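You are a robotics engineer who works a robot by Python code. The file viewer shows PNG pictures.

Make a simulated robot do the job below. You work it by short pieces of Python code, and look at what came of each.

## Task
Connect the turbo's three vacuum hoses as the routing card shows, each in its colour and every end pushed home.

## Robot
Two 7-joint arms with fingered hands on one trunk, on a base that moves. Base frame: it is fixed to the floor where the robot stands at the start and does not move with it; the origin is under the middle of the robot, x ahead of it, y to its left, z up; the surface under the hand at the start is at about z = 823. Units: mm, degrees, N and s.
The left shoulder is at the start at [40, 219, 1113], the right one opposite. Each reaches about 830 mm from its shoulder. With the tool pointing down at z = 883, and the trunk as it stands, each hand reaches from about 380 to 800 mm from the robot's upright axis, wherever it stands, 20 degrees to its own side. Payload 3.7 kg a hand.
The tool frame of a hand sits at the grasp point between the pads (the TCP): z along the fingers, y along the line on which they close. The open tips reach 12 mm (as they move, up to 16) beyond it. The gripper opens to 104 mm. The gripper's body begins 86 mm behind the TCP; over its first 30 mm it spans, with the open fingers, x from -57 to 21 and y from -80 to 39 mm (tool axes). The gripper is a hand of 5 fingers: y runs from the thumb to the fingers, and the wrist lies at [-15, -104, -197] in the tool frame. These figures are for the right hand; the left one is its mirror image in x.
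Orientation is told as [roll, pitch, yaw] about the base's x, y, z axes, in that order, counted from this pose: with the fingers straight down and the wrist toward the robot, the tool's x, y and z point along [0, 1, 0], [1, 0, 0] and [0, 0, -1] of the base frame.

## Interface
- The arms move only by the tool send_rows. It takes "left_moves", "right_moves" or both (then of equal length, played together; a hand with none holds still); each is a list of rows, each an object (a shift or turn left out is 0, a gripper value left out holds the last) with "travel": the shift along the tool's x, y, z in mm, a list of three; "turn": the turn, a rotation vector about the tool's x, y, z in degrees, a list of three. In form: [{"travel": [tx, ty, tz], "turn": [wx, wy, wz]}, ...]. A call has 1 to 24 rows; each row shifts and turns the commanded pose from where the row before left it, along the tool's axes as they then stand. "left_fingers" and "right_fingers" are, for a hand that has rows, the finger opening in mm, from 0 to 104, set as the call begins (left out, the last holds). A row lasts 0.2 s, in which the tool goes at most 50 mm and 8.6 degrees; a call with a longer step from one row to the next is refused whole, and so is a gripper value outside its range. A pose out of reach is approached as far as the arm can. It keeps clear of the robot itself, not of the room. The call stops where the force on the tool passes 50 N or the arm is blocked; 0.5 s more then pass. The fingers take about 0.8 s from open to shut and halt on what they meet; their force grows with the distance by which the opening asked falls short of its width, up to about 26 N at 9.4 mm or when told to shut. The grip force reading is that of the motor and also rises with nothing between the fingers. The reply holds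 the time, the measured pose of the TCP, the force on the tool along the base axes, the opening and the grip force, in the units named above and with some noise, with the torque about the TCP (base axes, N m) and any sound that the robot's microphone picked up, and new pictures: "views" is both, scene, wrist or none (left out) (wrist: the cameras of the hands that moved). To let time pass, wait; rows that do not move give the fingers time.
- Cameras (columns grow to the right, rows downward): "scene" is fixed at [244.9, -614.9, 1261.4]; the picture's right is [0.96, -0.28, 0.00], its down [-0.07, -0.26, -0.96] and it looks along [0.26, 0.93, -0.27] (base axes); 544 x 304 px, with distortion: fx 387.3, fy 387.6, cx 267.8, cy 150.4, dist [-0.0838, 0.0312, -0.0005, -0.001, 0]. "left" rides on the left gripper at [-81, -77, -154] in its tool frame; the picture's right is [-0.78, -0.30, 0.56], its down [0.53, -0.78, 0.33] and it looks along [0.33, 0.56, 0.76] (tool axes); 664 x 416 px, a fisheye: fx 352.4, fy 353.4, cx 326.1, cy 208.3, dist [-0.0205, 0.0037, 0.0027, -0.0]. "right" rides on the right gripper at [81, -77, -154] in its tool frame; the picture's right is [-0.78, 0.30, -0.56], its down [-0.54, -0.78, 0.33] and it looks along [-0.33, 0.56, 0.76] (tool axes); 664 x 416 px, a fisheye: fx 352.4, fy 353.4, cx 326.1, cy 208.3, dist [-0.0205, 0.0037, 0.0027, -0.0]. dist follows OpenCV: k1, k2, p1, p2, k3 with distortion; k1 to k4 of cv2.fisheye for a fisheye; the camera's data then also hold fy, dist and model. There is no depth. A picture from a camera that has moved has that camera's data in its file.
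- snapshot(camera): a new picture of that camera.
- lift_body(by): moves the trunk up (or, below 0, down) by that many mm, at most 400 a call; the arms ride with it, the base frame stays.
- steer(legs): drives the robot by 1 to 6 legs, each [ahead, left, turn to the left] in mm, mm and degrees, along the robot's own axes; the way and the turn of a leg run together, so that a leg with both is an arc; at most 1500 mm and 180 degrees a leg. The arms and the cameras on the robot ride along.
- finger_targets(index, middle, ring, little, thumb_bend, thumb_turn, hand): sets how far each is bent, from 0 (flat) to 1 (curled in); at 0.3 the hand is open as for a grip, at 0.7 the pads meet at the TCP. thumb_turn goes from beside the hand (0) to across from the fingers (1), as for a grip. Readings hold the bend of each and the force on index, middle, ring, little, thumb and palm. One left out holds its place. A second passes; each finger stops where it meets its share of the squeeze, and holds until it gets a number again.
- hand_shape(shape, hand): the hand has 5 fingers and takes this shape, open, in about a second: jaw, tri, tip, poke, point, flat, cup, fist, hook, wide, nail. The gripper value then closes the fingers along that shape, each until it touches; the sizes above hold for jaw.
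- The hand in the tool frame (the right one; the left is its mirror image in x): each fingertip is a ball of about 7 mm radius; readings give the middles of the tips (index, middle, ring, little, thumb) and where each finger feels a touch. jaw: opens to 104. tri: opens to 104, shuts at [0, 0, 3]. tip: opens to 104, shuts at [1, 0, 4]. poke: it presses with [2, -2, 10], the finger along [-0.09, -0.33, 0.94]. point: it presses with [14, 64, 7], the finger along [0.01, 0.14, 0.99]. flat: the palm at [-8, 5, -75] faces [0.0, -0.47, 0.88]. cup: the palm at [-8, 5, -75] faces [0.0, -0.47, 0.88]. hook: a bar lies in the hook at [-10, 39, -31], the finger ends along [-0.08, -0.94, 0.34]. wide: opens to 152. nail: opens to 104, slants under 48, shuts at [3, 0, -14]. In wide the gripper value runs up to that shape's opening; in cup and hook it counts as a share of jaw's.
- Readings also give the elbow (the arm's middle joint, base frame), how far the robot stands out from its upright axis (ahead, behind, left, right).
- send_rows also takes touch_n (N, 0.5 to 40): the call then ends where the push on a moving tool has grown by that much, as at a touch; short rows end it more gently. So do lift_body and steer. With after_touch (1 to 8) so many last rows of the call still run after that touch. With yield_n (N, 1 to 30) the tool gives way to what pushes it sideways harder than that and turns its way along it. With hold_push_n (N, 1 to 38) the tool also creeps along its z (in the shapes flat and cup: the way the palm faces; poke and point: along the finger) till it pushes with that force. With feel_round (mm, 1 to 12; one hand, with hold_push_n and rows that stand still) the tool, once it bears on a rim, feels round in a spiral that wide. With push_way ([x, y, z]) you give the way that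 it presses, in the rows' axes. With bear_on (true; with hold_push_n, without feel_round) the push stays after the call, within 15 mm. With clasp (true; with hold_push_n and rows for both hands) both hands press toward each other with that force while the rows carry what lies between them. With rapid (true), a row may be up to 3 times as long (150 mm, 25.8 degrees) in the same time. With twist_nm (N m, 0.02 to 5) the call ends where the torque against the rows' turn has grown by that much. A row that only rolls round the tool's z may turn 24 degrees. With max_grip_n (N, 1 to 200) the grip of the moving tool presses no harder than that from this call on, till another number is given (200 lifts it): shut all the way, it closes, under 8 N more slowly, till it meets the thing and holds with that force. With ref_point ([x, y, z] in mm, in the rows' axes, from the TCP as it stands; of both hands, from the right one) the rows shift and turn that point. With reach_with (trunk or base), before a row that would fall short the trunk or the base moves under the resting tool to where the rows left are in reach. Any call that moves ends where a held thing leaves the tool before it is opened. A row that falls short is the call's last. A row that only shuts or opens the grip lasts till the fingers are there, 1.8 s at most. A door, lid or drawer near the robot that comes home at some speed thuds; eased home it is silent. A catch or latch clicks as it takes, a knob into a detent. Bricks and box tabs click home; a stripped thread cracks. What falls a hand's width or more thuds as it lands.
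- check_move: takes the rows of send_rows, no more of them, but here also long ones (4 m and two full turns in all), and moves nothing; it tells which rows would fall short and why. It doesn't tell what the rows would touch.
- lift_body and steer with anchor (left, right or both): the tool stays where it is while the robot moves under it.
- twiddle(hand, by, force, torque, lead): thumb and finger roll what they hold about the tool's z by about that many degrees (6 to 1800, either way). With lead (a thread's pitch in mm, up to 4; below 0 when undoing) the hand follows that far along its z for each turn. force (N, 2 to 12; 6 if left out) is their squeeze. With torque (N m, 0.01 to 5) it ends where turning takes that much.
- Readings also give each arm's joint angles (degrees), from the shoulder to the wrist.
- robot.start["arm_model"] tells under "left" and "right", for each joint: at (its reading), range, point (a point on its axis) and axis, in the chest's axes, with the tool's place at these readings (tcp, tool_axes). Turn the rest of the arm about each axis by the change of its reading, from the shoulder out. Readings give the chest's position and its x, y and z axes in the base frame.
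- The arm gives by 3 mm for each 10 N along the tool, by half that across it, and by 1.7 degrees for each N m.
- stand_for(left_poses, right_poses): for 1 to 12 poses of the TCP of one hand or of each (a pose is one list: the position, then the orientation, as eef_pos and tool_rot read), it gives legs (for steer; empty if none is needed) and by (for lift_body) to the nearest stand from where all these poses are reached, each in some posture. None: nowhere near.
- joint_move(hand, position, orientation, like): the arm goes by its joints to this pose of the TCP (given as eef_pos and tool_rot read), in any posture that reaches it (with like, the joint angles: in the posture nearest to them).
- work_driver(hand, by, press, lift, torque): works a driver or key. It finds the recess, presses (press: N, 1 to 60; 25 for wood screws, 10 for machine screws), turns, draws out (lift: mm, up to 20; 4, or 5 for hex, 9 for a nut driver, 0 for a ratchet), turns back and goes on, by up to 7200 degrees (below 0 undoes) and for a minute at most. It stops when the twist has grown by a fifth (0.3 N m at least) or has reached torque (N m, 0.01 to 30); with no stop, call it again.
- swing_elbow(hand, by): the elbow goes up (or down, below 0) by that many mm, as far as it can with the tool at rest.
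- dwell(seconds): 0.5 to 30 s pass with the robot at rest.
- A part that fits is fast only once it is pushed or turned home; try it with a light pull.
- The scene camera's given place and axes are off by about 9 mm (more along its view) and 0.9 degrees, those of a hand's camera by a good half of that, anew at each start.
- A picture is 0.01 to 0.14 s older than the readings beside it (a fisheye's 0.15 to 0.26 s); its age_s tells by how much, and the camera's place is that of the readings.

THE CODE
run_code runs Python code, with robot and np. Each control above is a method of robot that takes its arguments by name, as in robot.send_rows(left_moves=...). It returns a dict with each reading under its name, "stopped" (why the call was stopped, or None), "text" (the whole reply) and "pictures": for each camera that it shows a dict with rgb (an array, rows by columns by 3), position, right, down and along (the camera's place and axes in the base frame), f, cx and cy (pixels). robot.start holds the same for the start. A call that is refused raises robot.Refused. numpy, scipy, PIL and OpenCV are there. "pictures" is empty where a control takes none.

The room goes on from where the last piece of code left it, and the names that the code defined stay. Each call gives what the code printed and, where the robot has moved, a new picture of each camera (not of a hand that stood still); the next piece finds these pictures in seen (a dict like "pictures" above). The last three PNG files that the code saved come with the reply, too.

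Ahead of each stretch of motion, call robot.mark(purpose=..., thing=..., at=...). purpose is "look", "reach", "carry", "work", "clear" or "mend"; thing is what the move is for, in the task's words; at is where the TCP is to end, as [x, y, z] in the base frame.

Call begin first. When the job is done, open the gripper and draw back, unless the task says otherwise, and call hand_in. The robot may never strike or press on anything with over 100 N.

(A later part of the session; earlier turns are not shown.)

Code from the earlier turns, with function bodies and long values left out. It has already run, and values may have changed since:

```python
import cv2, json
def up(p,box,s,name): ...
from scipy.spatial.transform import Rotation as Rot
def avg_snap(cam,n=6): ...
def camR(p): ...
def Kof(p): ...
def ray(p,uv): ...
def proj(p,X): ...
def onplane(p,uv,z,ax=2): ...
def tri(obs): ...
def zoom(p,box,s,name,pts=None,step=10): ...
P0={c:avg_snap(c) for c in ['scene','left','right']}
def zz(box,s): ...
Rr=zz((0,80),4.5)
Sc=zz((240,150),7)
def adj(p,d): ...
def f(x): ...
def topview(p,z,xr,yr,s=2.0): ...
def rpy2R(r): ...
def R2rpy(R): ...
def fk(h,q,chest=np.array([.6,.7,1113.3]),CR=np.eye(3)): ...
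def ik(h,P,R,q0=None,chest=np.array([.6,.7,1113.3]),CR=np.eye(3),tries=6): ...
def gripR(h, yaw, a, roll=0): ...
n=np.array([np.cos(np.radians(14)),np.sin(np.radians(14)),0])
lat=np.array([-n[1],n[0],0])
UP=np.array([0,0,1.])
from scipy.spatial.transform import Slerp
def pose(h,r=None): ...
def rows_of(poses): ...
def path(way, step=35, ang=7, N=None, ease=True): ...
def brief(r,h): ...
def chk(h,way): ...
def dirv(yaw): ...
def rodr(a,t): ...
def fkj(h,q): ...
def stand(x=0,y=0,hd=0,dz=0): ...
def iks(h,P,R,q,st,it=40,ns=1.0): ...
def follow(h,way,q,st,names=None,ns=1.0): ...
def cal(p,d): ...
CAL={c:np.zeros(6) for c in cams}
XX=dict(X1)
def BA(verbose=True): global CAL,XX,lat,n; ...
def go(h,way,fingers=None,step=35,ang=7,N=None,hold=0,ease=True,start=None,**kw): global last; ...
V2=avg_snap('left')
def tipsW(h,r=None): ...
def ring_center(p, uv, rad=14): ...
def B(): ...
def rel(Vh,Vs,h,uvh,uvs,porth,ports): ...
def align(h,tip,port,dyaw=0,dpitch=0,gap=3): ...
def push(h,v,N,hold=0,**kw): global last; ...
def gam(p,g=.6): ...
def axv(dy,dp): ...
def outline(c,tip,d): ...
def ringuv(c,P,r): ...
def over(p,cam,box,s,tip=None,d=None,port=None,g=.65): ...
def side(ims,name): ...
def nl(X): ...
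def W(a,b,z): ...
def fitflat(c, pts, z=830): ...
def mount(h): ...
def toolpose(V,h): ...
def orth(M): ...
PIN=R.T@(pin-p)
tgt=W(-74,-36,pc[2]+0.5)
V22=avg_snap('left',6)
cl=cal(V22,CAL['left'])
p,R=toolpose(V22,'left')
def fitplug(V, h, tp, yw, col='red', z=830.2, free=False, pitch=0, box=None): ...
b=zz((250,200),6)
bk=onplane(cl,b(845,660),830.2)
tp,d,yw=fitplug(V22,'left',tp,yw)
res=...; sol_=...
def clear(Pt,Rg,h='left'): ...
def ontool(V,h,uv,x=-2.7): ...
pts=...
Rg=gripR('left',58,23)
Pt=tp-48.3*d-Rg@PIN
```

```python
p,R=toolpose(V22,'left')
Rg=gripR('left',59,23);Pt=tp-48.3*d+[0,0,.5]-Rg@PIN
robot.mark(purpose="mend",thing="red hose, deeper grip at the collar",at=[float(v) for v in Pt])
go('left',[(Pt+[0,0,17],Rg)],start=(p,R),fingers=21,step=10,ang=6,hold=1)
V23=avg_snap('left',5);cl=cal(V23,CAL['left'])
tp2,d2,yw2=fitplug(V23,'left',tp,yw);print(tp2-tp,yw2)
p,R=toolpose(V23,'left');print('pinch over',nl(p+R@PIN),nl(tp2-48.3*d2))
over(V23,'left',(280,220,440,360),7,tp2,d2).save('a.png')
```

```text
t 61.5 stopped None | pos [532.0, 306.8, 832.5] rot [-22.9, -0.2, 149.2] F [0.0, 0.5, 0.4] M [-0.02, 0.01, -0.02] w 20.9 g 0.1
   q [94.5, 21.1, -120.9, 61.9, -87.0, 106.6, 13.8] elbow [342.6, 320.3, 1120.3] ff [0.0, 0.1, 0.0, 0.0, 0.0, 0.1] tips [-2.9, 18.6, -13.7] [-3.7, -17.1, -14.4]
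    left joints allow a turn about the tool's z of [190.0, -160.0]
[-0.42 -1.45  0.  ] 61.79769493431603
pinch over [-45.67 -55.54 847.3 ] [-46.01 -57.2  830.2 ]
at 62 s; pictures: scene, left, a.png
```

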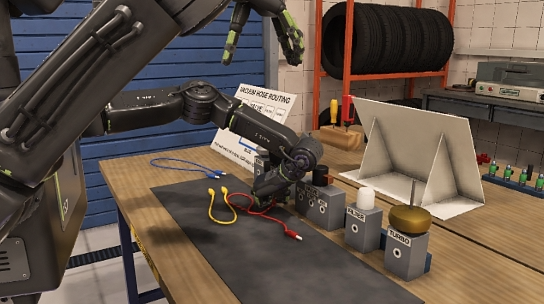

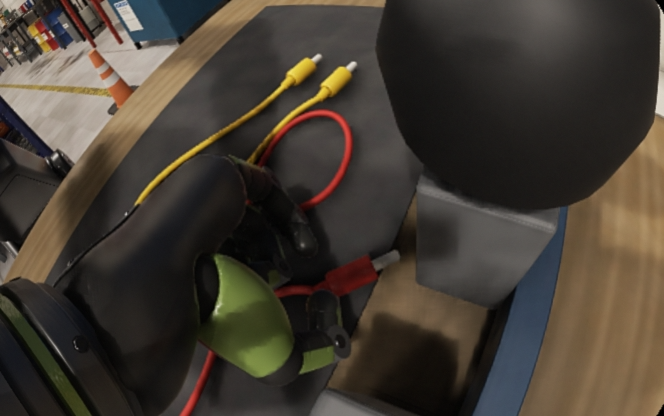

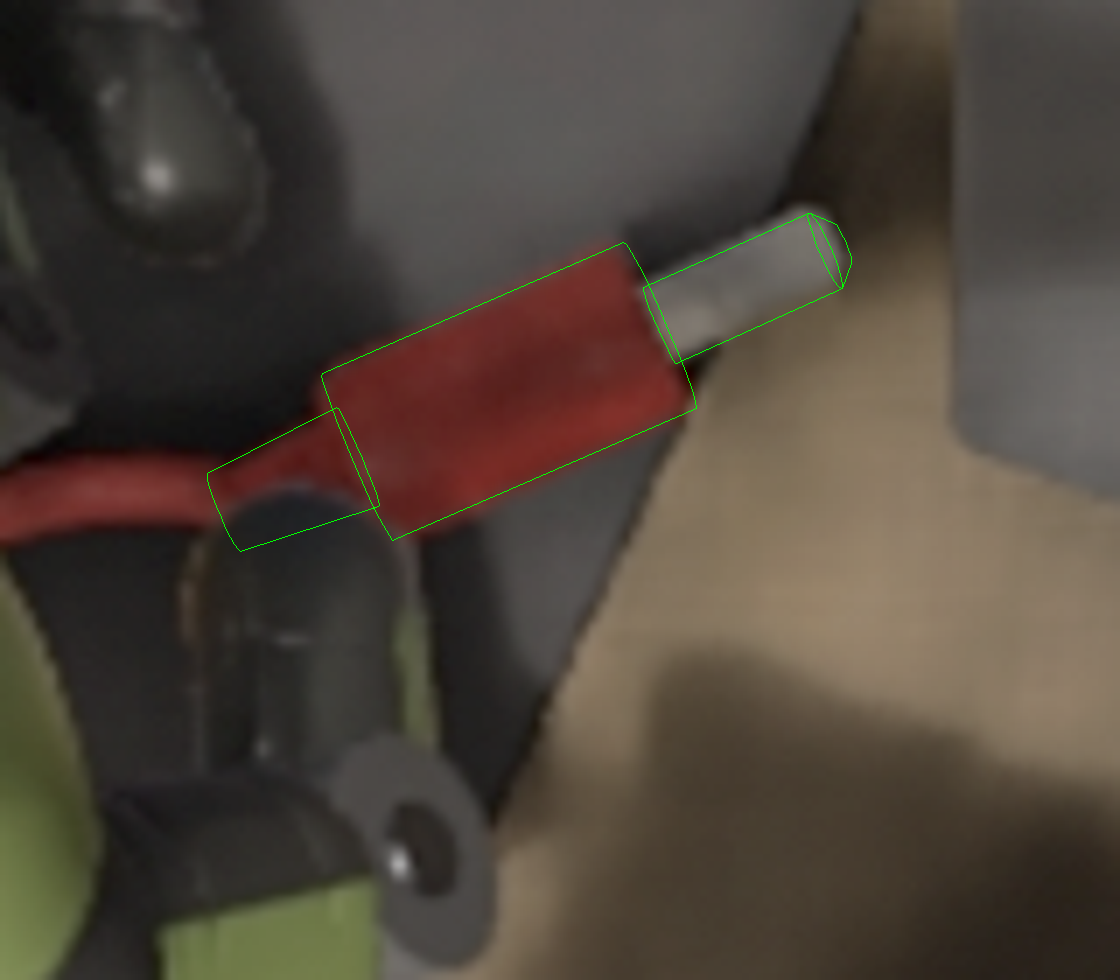

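```python
Pt=tp2-48.3*d2+[0,0,.5]-R@PIN
go('left',[(Pt+[0,0,9],R),(Pt+[0,0,-3],R)],start=(p,R),step=3,touch_n=3)
print(tipsW('left')[[0,4]])
V24=avg_snap('left',4);tp3,d3,yw3=fitplug(V24,'left',tp2,yw2);p,R=toolpose(V24,'left');print(yw3,'pinch',nl(p+R@PIN),nl(tp3-48.3*d3))
over(V24,'left',(270,210,430,360),7,tp3,d3).save('a.png')
```

```text
t 64.0 stopped stopped in row 9 (left hand): the force on the tool changed by as much as was asked; the commanded pose now lies on the row's line, as far along as the tool got | pos [532.7, 303.5, 817.6] rot [-22.9, -0.2, 149.1] F [0.1, 0.2, 1.8] M [-0.07, -0.04, 0.03] w 21.3 g 0.1
   q [92.5, 20.1, -121.1, 60.3, -87.6, 105.3, 13.8] elbow [340.3, 312.1, 1109.2] ff [0.0, 0.0, 0.0, 0.0, 2.1, 0.1] tips [-2.9, 18.6, -13.7] [-3.7, -17.1, -14.4]
    left_touch [None, None, None, None, [2.6, -20.3, -7.7]]
    left joints allow a turn about the tool's z of [190.0, -160.0]
    stopped in row 9 (left hand) the force on the tool changed by as much as was asked; the commanded pose now lies on the row's line, as far along as the tool got
[[515.42 310.75 831.41]
 [546.29 292.81 832.25]]
61.750704611046935 pinch [-44.89 -58.54 830.8 ] [-45.72 -57.48 830.2 ]
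at 64 s; pictures: scene, left, a.png
```

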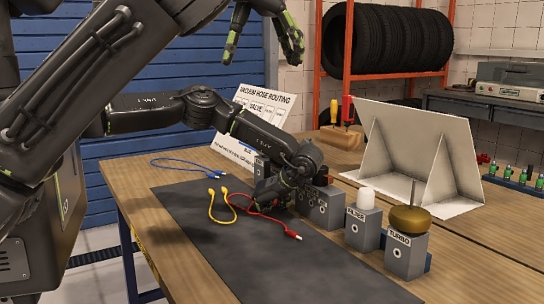

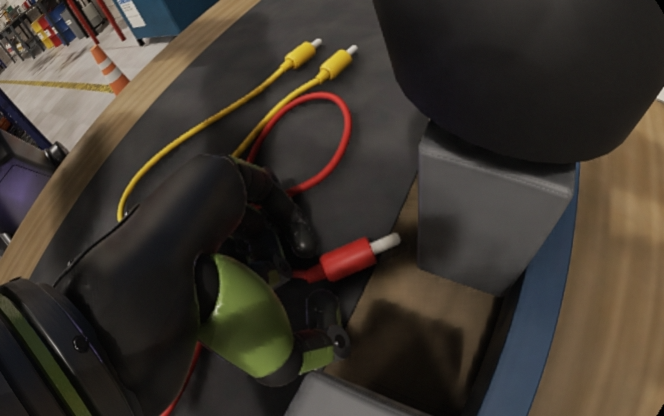

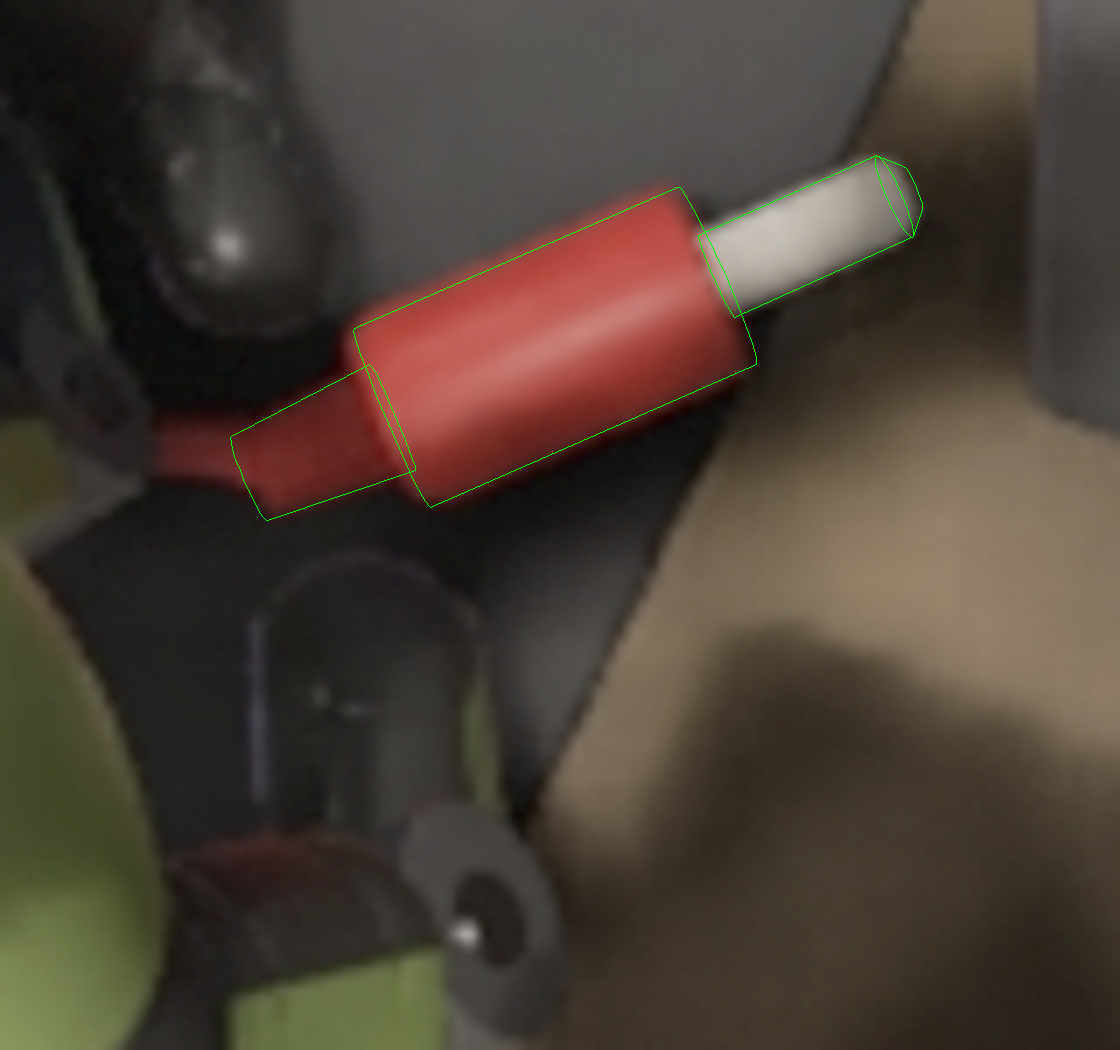

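```python
p,R=pose('left');dd=dirv(59)
rows=[dict(travel=[0,0.8,0],turn=[float(v) for v in R.T@(-1.5*dd)])]+[dict(travel=[0,0,0])]*6
last=robot.send_rows(left_moves=rows,left_fingers=0,max_grip_n=12,hold_push_n=4,push_way=[float(v) for v in R.T@-UP]);brief(last,'left')
V25=avg_snap('left',5);tp4,d4,yw4=fitplug(V25,'left',tp3,yw3);p,R=toolpose(V25,'left');print(yw4,'pinch',nl(p+R@PIN),nl(tp4-48.3*d4))
over(V25,'left',(270,210,430,360),7,tp4,d4).save('a.png')
```

```text
t 65.8 stopped None | pos [531.5, 303.6, 815.3] rot [-22.9, 1.5, 149.1] F [0.1, -0.1, 4.7] M [-0.04, 0.05, -0.02] w 3.0 g 11.8
   q [93.0, 21.6, -120.7, 62.8, -87.8, 103.9, 15.3] elbow [340.5, 320.8, 1111.8] ff [11.4, 0.0, 0.0, 0.0, 12.6, 0.0] tips [-4.8, 6.8, -14.0] [-2.7, -11.0, -16.0]
    left_mean force [-0.52, 0.27, 2.52]
    left_touch [[-4.5, 3.0, -13.3], None, None, None, [-3.3, -6.4, -14.0]]
    right_mean force [0.13, -0.18, -0.02]
    left joints allow a turn about the tool's z of [190.0, -160.0]
55.2108547955615 pinch [-46.89 -56.3  831.35] [-48.44 -55.9  830.2 ]
at 66 s; pictures: scene, left, a.png
```

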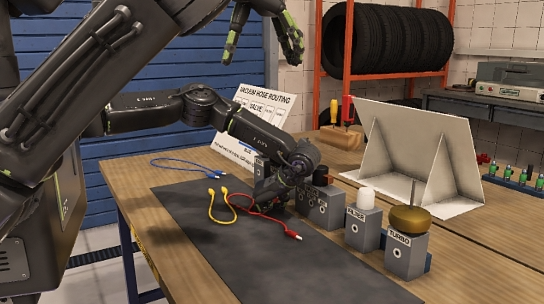

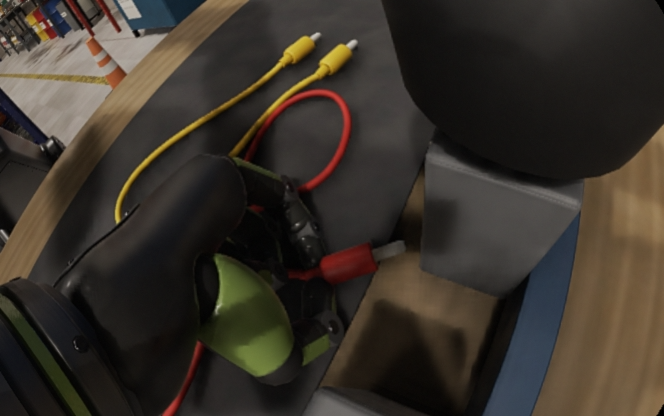

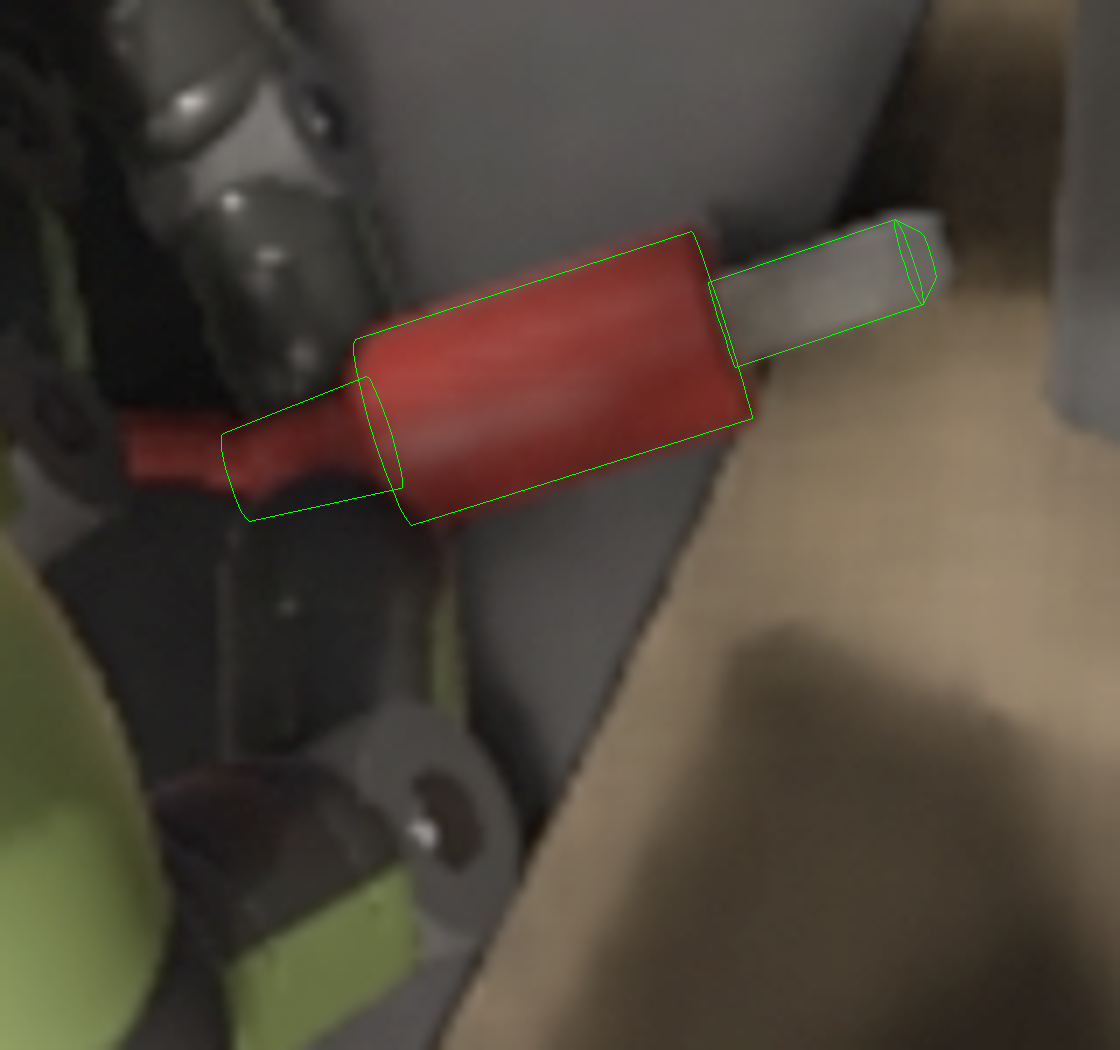

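```python
p,R=toolpose(V25,'left');tipT=R.T@(tp4+d4-p);dT=R.T@d4;print(tipT,dT)
def insR(dT,h,roll):
    # tool orientation that lays the held plug along the port's axis
    e=np.array([0,1.,0]);e-=dT*(dT@e);e/=np.linalg.norm(e);s=1 if h=='left' else -1
    w=rodr(n,np.radians(roll))@(s*lat)
    return np.c_[n,w,np.cross(n,w)]@np.c_[dT,e,np.cross(dT,e)].T
Ri=insR(dT,'left',-8);Ppre=XX['TANK']-14*n-Ri@tipT;print(R2rpy(Ri),nl(Ppre))
robot.mark(purpose="carry",thing="red hose, first end to TANK",at=[float(v) for v in Ppre])
way=[(p+[0,0,14]-4*n,R),((p+Ppre)/2+[0,0,14]-14*n,Slerp([0,1],Rot.from_matrix([R,Ri]))(.5).as_matrix()),(Ppre,Ri)]
go('left',way,start=(p,R),step=10,ang=5,hold=2)
V26=avg_snap('left',6);V26s=avg_snap('scene',12)
p,R=toolpose(V26,'left')
side([over(V26,'left',(300,210,460,320),6,p+R@tipT,R@dT,XX['TANK']),over(V26s,'scene',(245,165,290,198),20,p+R@tipT,R@dT,XX['TANK'])],'a.png')
```

```text
[-47.03  -3.75   6.01] [-0.92 -0.07  0.39]
[-22.45   7.98 107.91] [-59.79  -1.07 857.36]
t 68.8 stopped None | pos [505.4, 350.7, 856.3] rot [-22.5, 7.7, 108.1] F [0.3, -0.6, -0.2] M [-0.02, -0.03, -0.02] w 2.5 g 5.4
   q [107.6, 47.4, -125.8, 103.6, -110.8, 89.3, -5.7] elbow [261.5, 446.3, 1165.4] ff [5.6, 0.0, 0.0, 0.0, 5.4, 0.0] tips [-4.3, 5.8, -13.0] [-3.0, -11.6, -15.5]
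    left_mean force [0.53, -0.34, 0.18]
    left_touch [[-5.8, 2.7, -13.2], None, None, None, [-3.4, -5.8, -13.7]]
    right_mean force [0.03, 0.04, 0.07]
    left joints allow a turn about the tool's z of [70.0, -200.0]
at 69 s; pictures: scene, left, a.png
```

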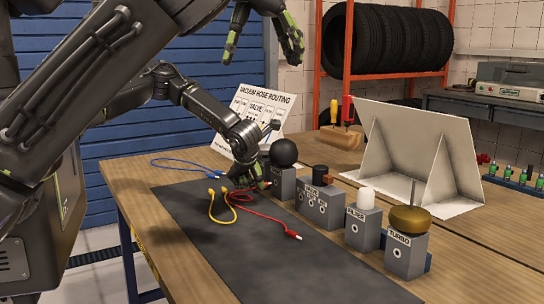

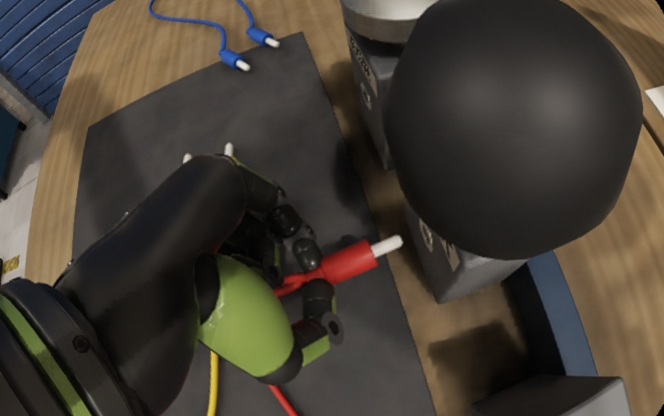

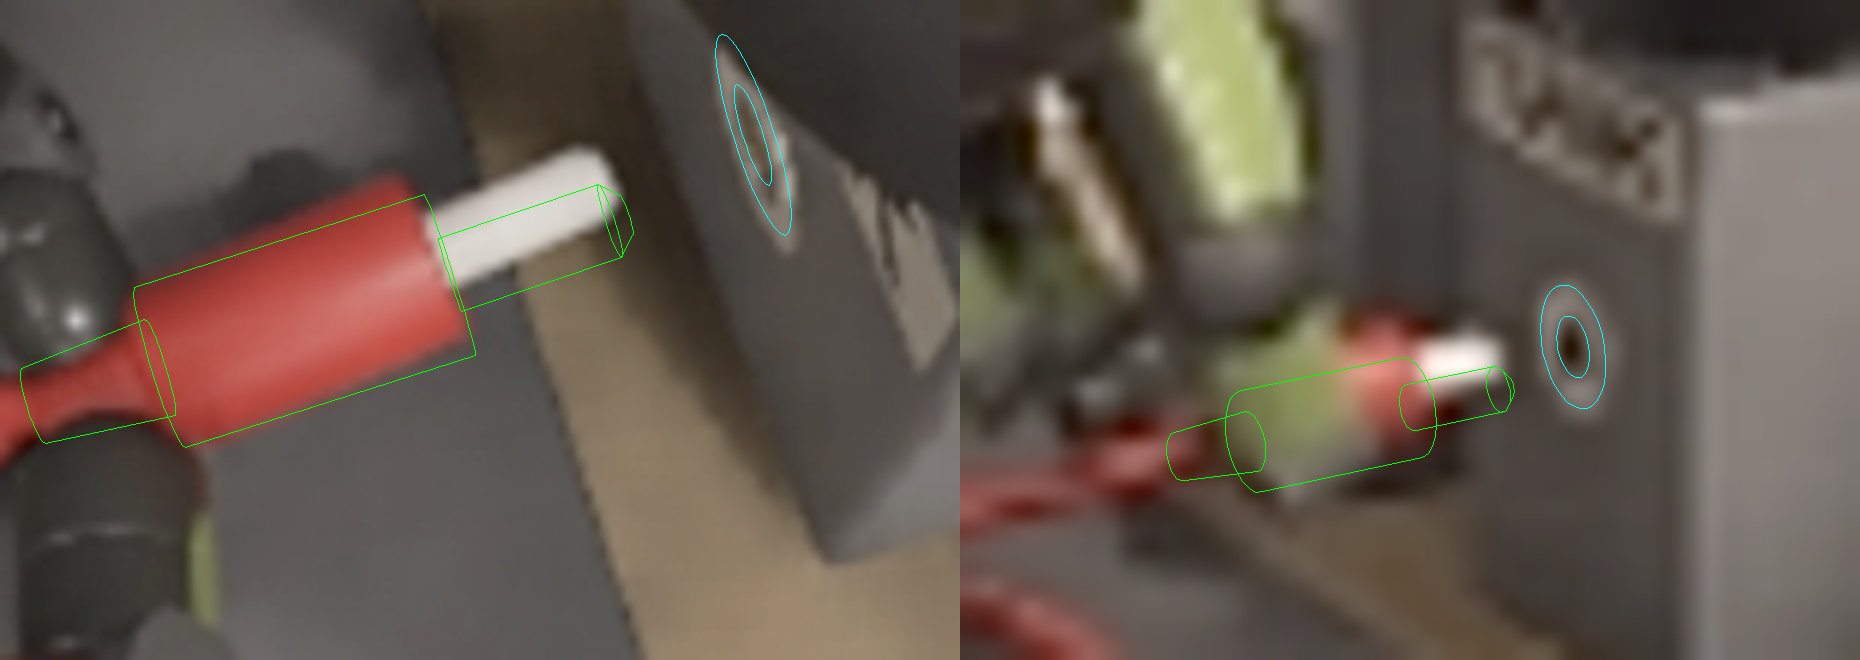

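```python
zoom(gam(V26),(370,205,460,275),13,'a.png');zoom(gam(V26s,.8),(250,172,282,194),36,'b.png',step=2)
```

```text
at 69 s; pictures: a.png, b.png
```

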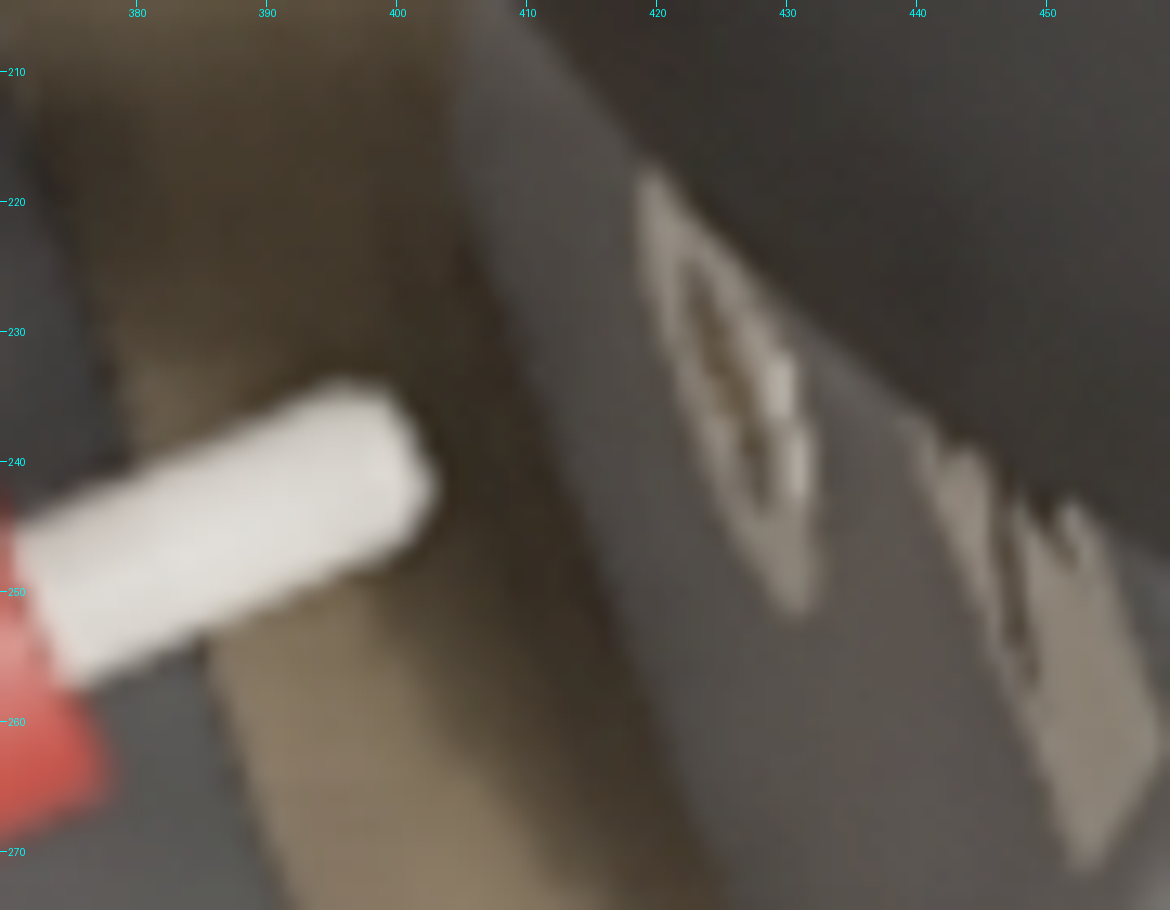

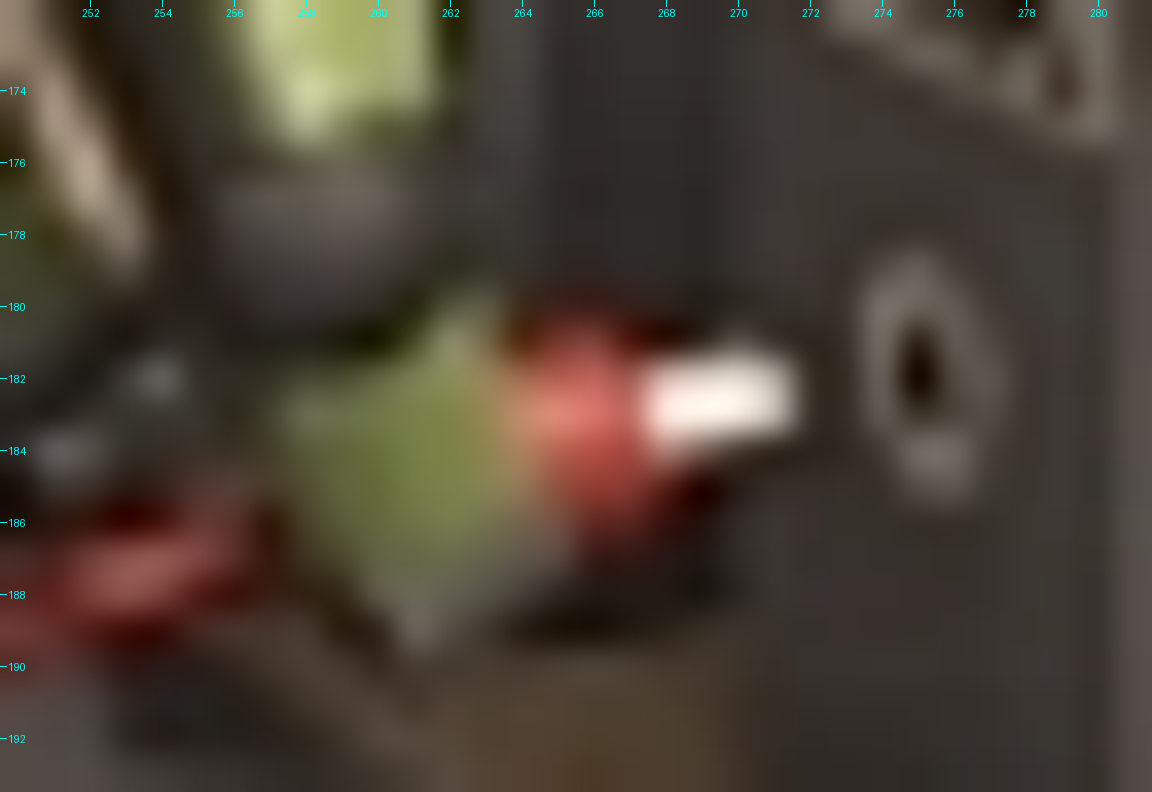

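```python
a=zz((370,205),13);b=zz((250,172),36)
Pp,(t_,)=rel(V26,V26s,'left',[a(416,447)],[b(785,392)],a(727,385),b(925,376))
cl=cal(V26,CAL['left']);p,R=toolpose(V26,'left')
def axis_from(V,h,tip,uv_rear,L=42,drop=1.0,PN=None):
    # rear-face centre seen in the hand camera; its height follows from the pinch
    c=cal(V,CAL[h]);p,R=toolpose(V,h);pc=p+R@(PIN if PN is None else PN)-drop*UP
    zr=pc[2]+(tip[2]-pc[2])*(6.3/48.3);X=onplane(c,uv_rear,zr);d=tip-X;Ld=np.linalg.norm(d);d/=Ld;e=B()@d
    print('len %.1f yaw %.1f pitch %.1f'%(Ld,np.degrees(np.arctan2(e[1],e[0])),np.degrees(np.arcsin(e[2]))));return d
d_=axis_from(V26,'left',t_,zz((300,210),6)(163,368))
side([over(V26,'left',(300,210,460,320),6,t_,d_,Pp),over(V26s,'scene',(245,165,290,198),20,t_,d_,Pp)],'a.png')
```

```text
port [560.46 367.34 870.3 ] [array([-0.3, -0.1]), array([ 0.1, -0. ])]
  pt [548.09 365.71 870.84] rel [-12.39   1.42   0.54] [array([0.1, 0. ]), array([-0., -0.])]
len 41.5 yaw 4.2 pitch 4.2
at 69 s; pictures: a.png
```

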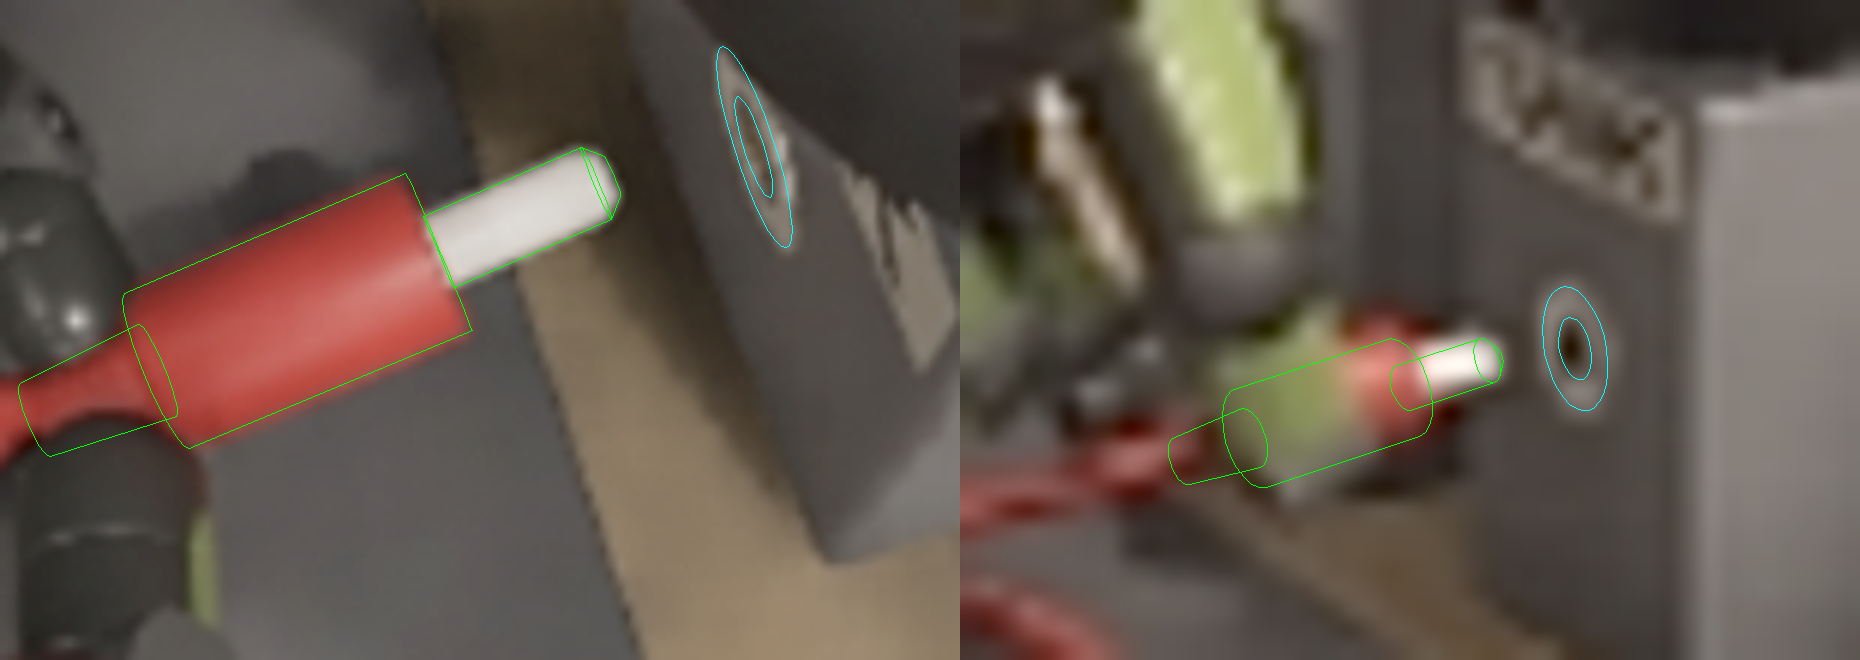

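```python
def align2(V,h,tip,d,port,gap=2.5,keep=0,dz=0):
    p,R=toolpose(V,h);tgt=axv(0,keep);ax=np.cross(d,tgt);s=np.linalg.norm(ax);Q=rodr(ax/s,np.arcsin(s))
    return (p,R),(port-gap*n+dz*UP-Q@(tip-p),Q@R)
robot.mark(purpose="work",thing="red hose end into TANK",at=[float(v) for v in XX['TANK']-32*n+[0,0,-13]])
tipT=R.T@(t_-p);dT=R.T@d_
st,tg=align2(V26,'left',t_,d_,Pp,2.5,keep=1)
go('left',[tg],start=st,N=3,hold=2)
V27=avg_snap('left',6);V27s=avg_snap('scene',12)
p,R=toolpose(V27,'left');print(B()@(p+R@tipT-Pp))
side([over(V27,'left',(350,205,440,280),10,p+R@tipT,R@dT,Pp),over(V27s,'scene',(255,170,282,195),30,p+R@tipT,R@dT,Pp)],'a.png')
side([over(V27,'left',(350,205,440,280),10),over(V27s,'scene',(255,170,282,195),30,g=.8)],'b.png')
```

```text
t 69.9 stopped None | pos [515.8, 355.2, 858.2] rot [-19.5, 7.9, 104.2] F [-0.1, 0.1, -0.5] M [-0.01, 0.0, 0.04] w 2.5 g 4.8
   q [106.7, 48.4, -123.4, 100.9, -110.4, 88.6, -14.4] elbow [259.0, 444.4, 1159.6] ff [5.8, 0.0, 0.0, 0.1, 5.4, 0.1] tips [-4.3, 5.8, -13.0] [-3.0, -11.6, -15.5]
    left_mean force [0.22, -0.59, 0.04]
    left_touch [[-5.1, 1.6, -12.5], None, None, None, [-2.6, -6.5, -13.8]]
    right_mean force [-0.11, -0.19, -0.46]
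    left joints allow a turn about the tool's z of [130.0, -210.0]
[-2.81 -0.08  1.88]
at 70 s; pictures: scene, left, a.png, b.png
```

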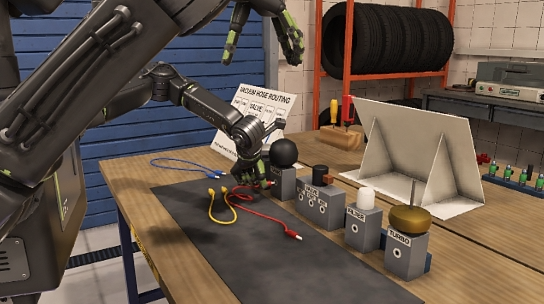

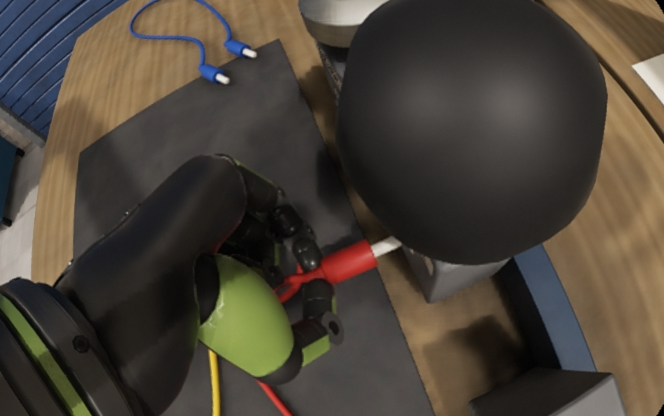

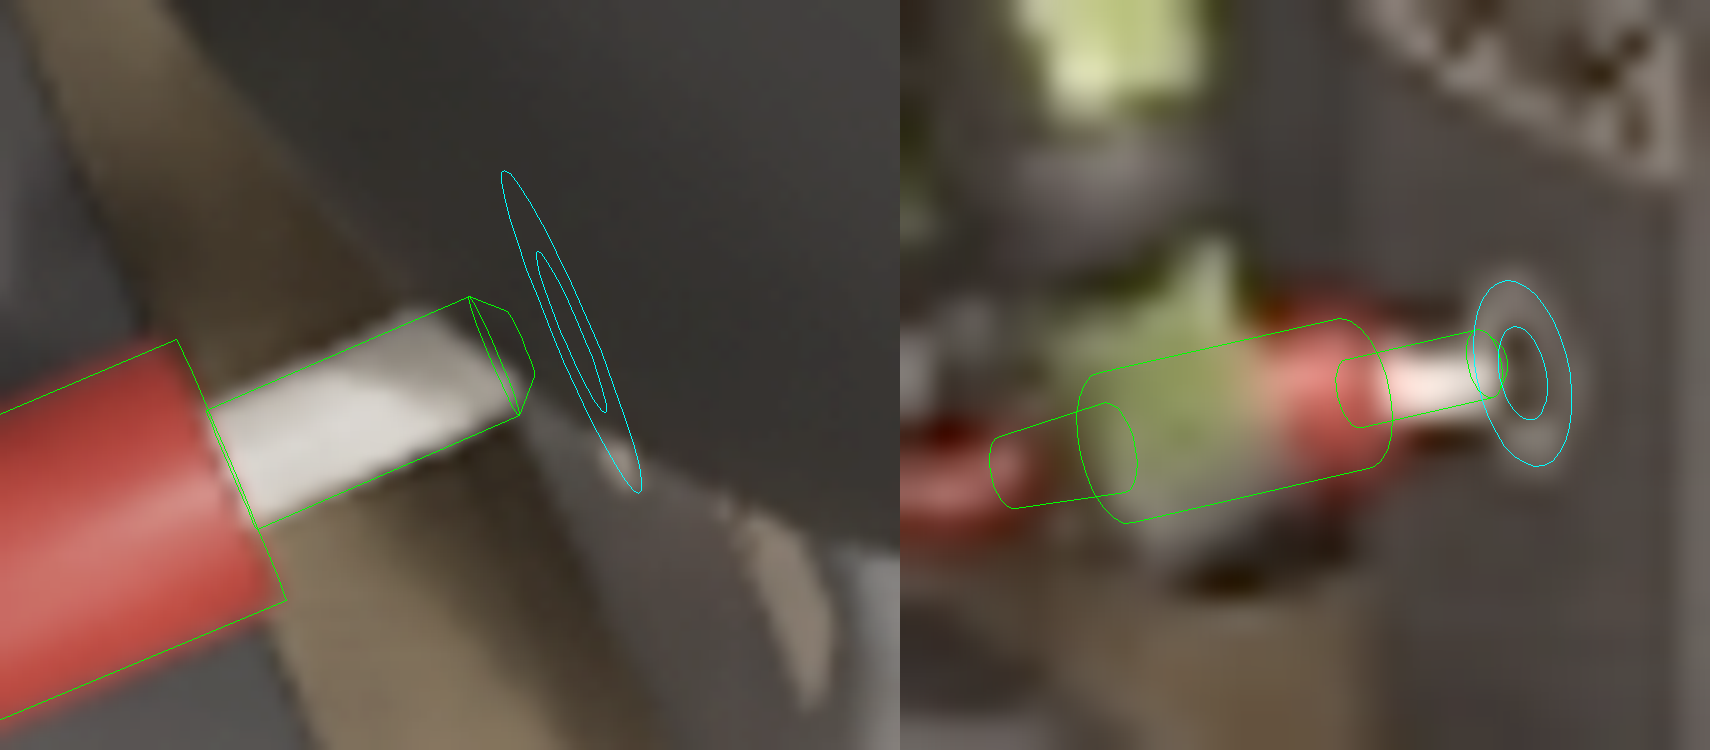

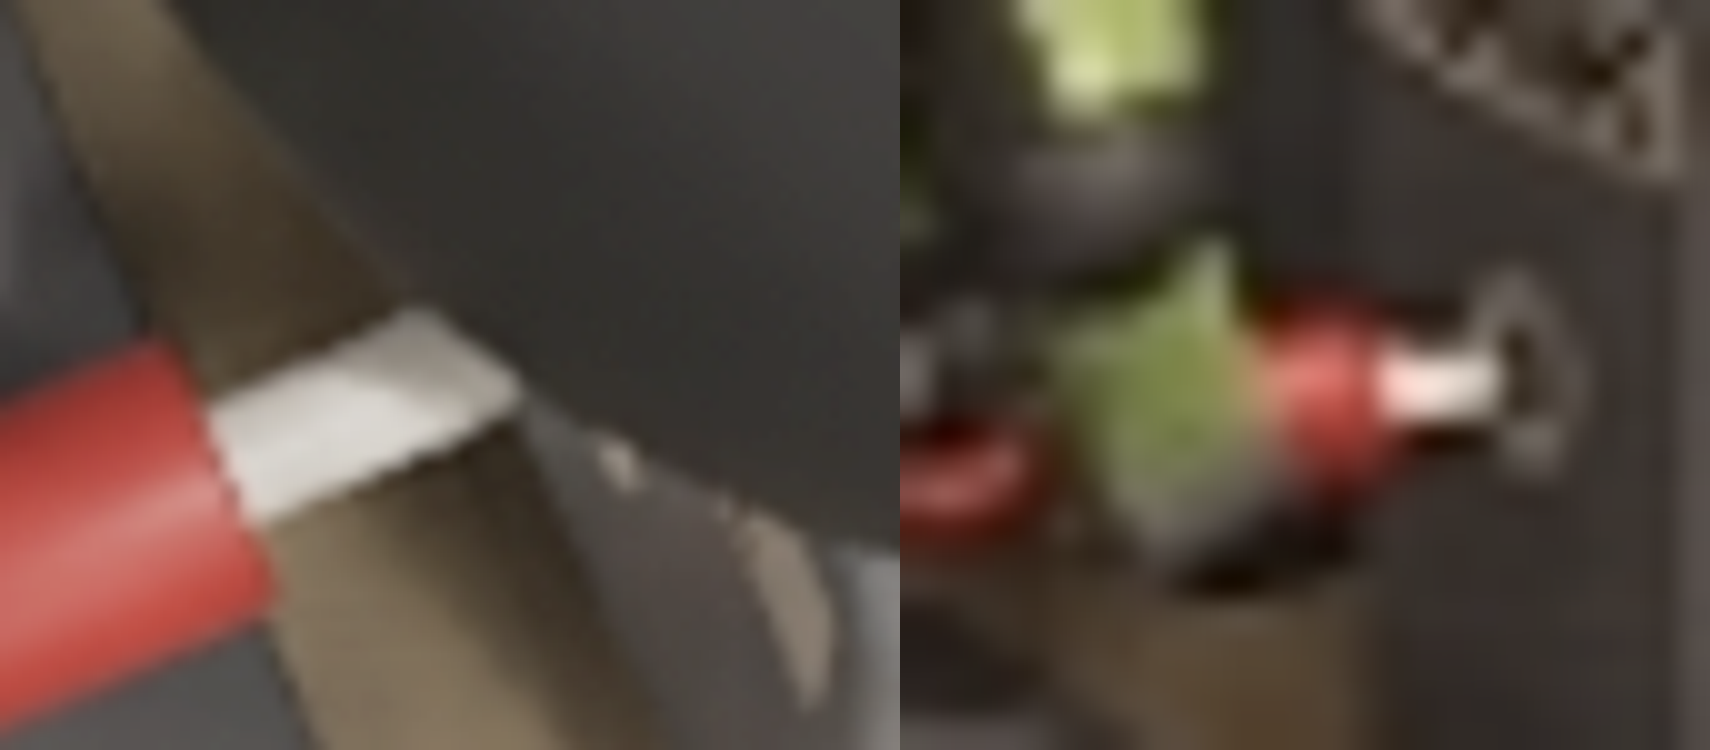

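```python
p27=pose('left')[0]
push('left',12*n-0.3*UP,10,touch_n=5)
V28=avg_snap('left',4);V28s=avg_snap('scene',8)
side([over(V28,'left',(280,205,440,320),6),over(V28s,'scene',(250,170,282,195),27,g=.8)],'b.png')
```

```text
t 72.8 stopped stopped in row 10 (left hand): the force on the tool changed by as much as was asked; the commanded pose now lies on the row's line, as far along as the tool got | pos [526.2, 358.5, 855.7] rot [-19.4, 7.9, 104.2] F [2.4, -0.5, -0.4] M [0.0, 0.01, 0.01] w 2.0 g 12.2
   q [106.1, 47.6, -123.1, 98.1, -110.2, 87.9, -16.1] elbow [261.0, 440.4, 1158.5] ff [7.6, 0.0, 0.0, 0.0, 10.2, 0.0] tips [-4.3, 5.8, -13.0] [-2.7, -9.7, -16.1]
    left_touch [[-4.9, 1.4, -13.5], None, None, None, [-4.1, -5.7, -16.8]]
    left joints allow a turn about the tool's z of [120.0, -210.0]
    stopped in row 10 (left hand) the force on the tool changed by as much as was asked; the commanded pose now lies on the row's line, as far along as the tool got
   F(n,lat,up) [ 2.21 -1.07 -0.4 ] moved [10.89  0.67 -2.5 ]
at 73 s; pictures: scene, left, b.png
```

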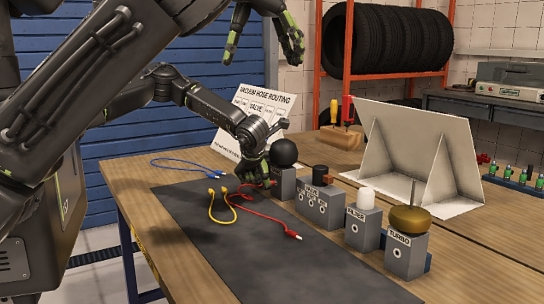

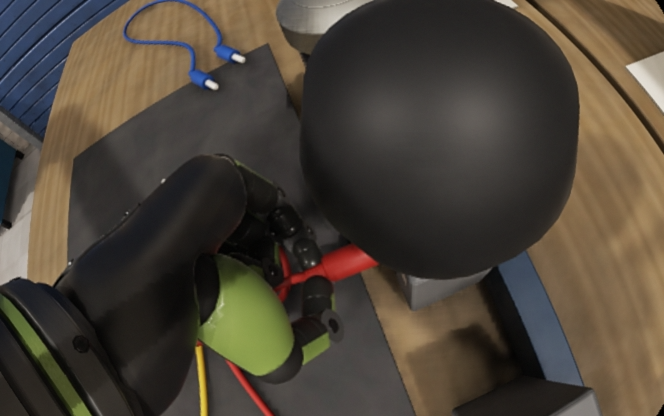

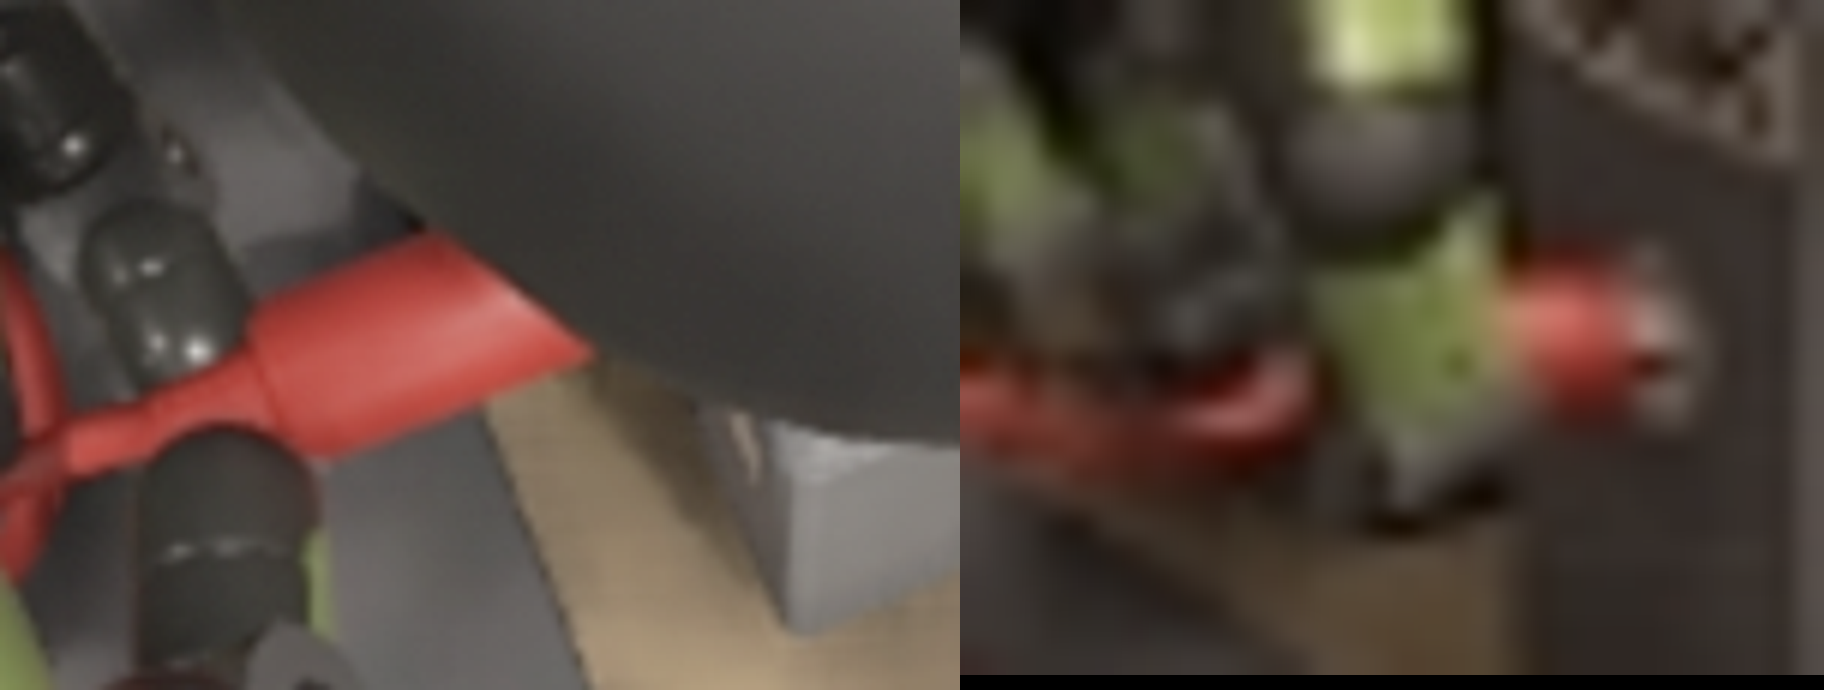

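```python
push('left',14*n,12,touch_n=17);print([l for l in last['text'].split('\n') if 'ound' in l or 'click' in l]);print(B()@(pose('left')[0]-p27))
V29=avg_snap('left',4);V29s=avg_snap('scene',8)
side([over(V29,'left',(280,205,440,320),6),over(V29s,'scene',(250,170,282,195),27,g=.8)],'b.png')
```

```text
t 75.8 stopped stopped in row 12 (left hand): the force on the tool changed by as much as was asked; the commanded pose now lies on the row's line, as far along as the tool got | pos [528.2, 361.2, 854.6] rot [-18.9, 7.7, 104.7] F [-5.4, -1.5, -1.1] M [0.01, -0.04, 0.08] w 1.5 g 11.6
   q [105.5, 47.1, -122.8, 96.4, -109.8, 87.8, -17.0] elbow [264.2, 440.0, 1154.4] ff [12.1, 0.0, 0.0, 0.1, 10.0, 0.0] tips [-5.5, 6.2, -12.7] [-1.4, -9.6, -15.4]
    left_touch [[-6.6, 3.7, -13.3], None, None, None, [-2.5, -4.5, -16.2]]
    left joints allow a turn about the tool's z of [120.0, -210.0]
    stopped in row 12 (left hand) the force on the tool changed by as much as was asked; the commanded pose now lies on the row's line, as far along as the tool got
   F(n,lat,up) [-5.6  -0.14 -1.1 ] moved [ 2.6   2.13 -1.1 ]
[]
[13.49  2.8  -3.6 ]
at 76 s; pictures: scene, left, b.png
```

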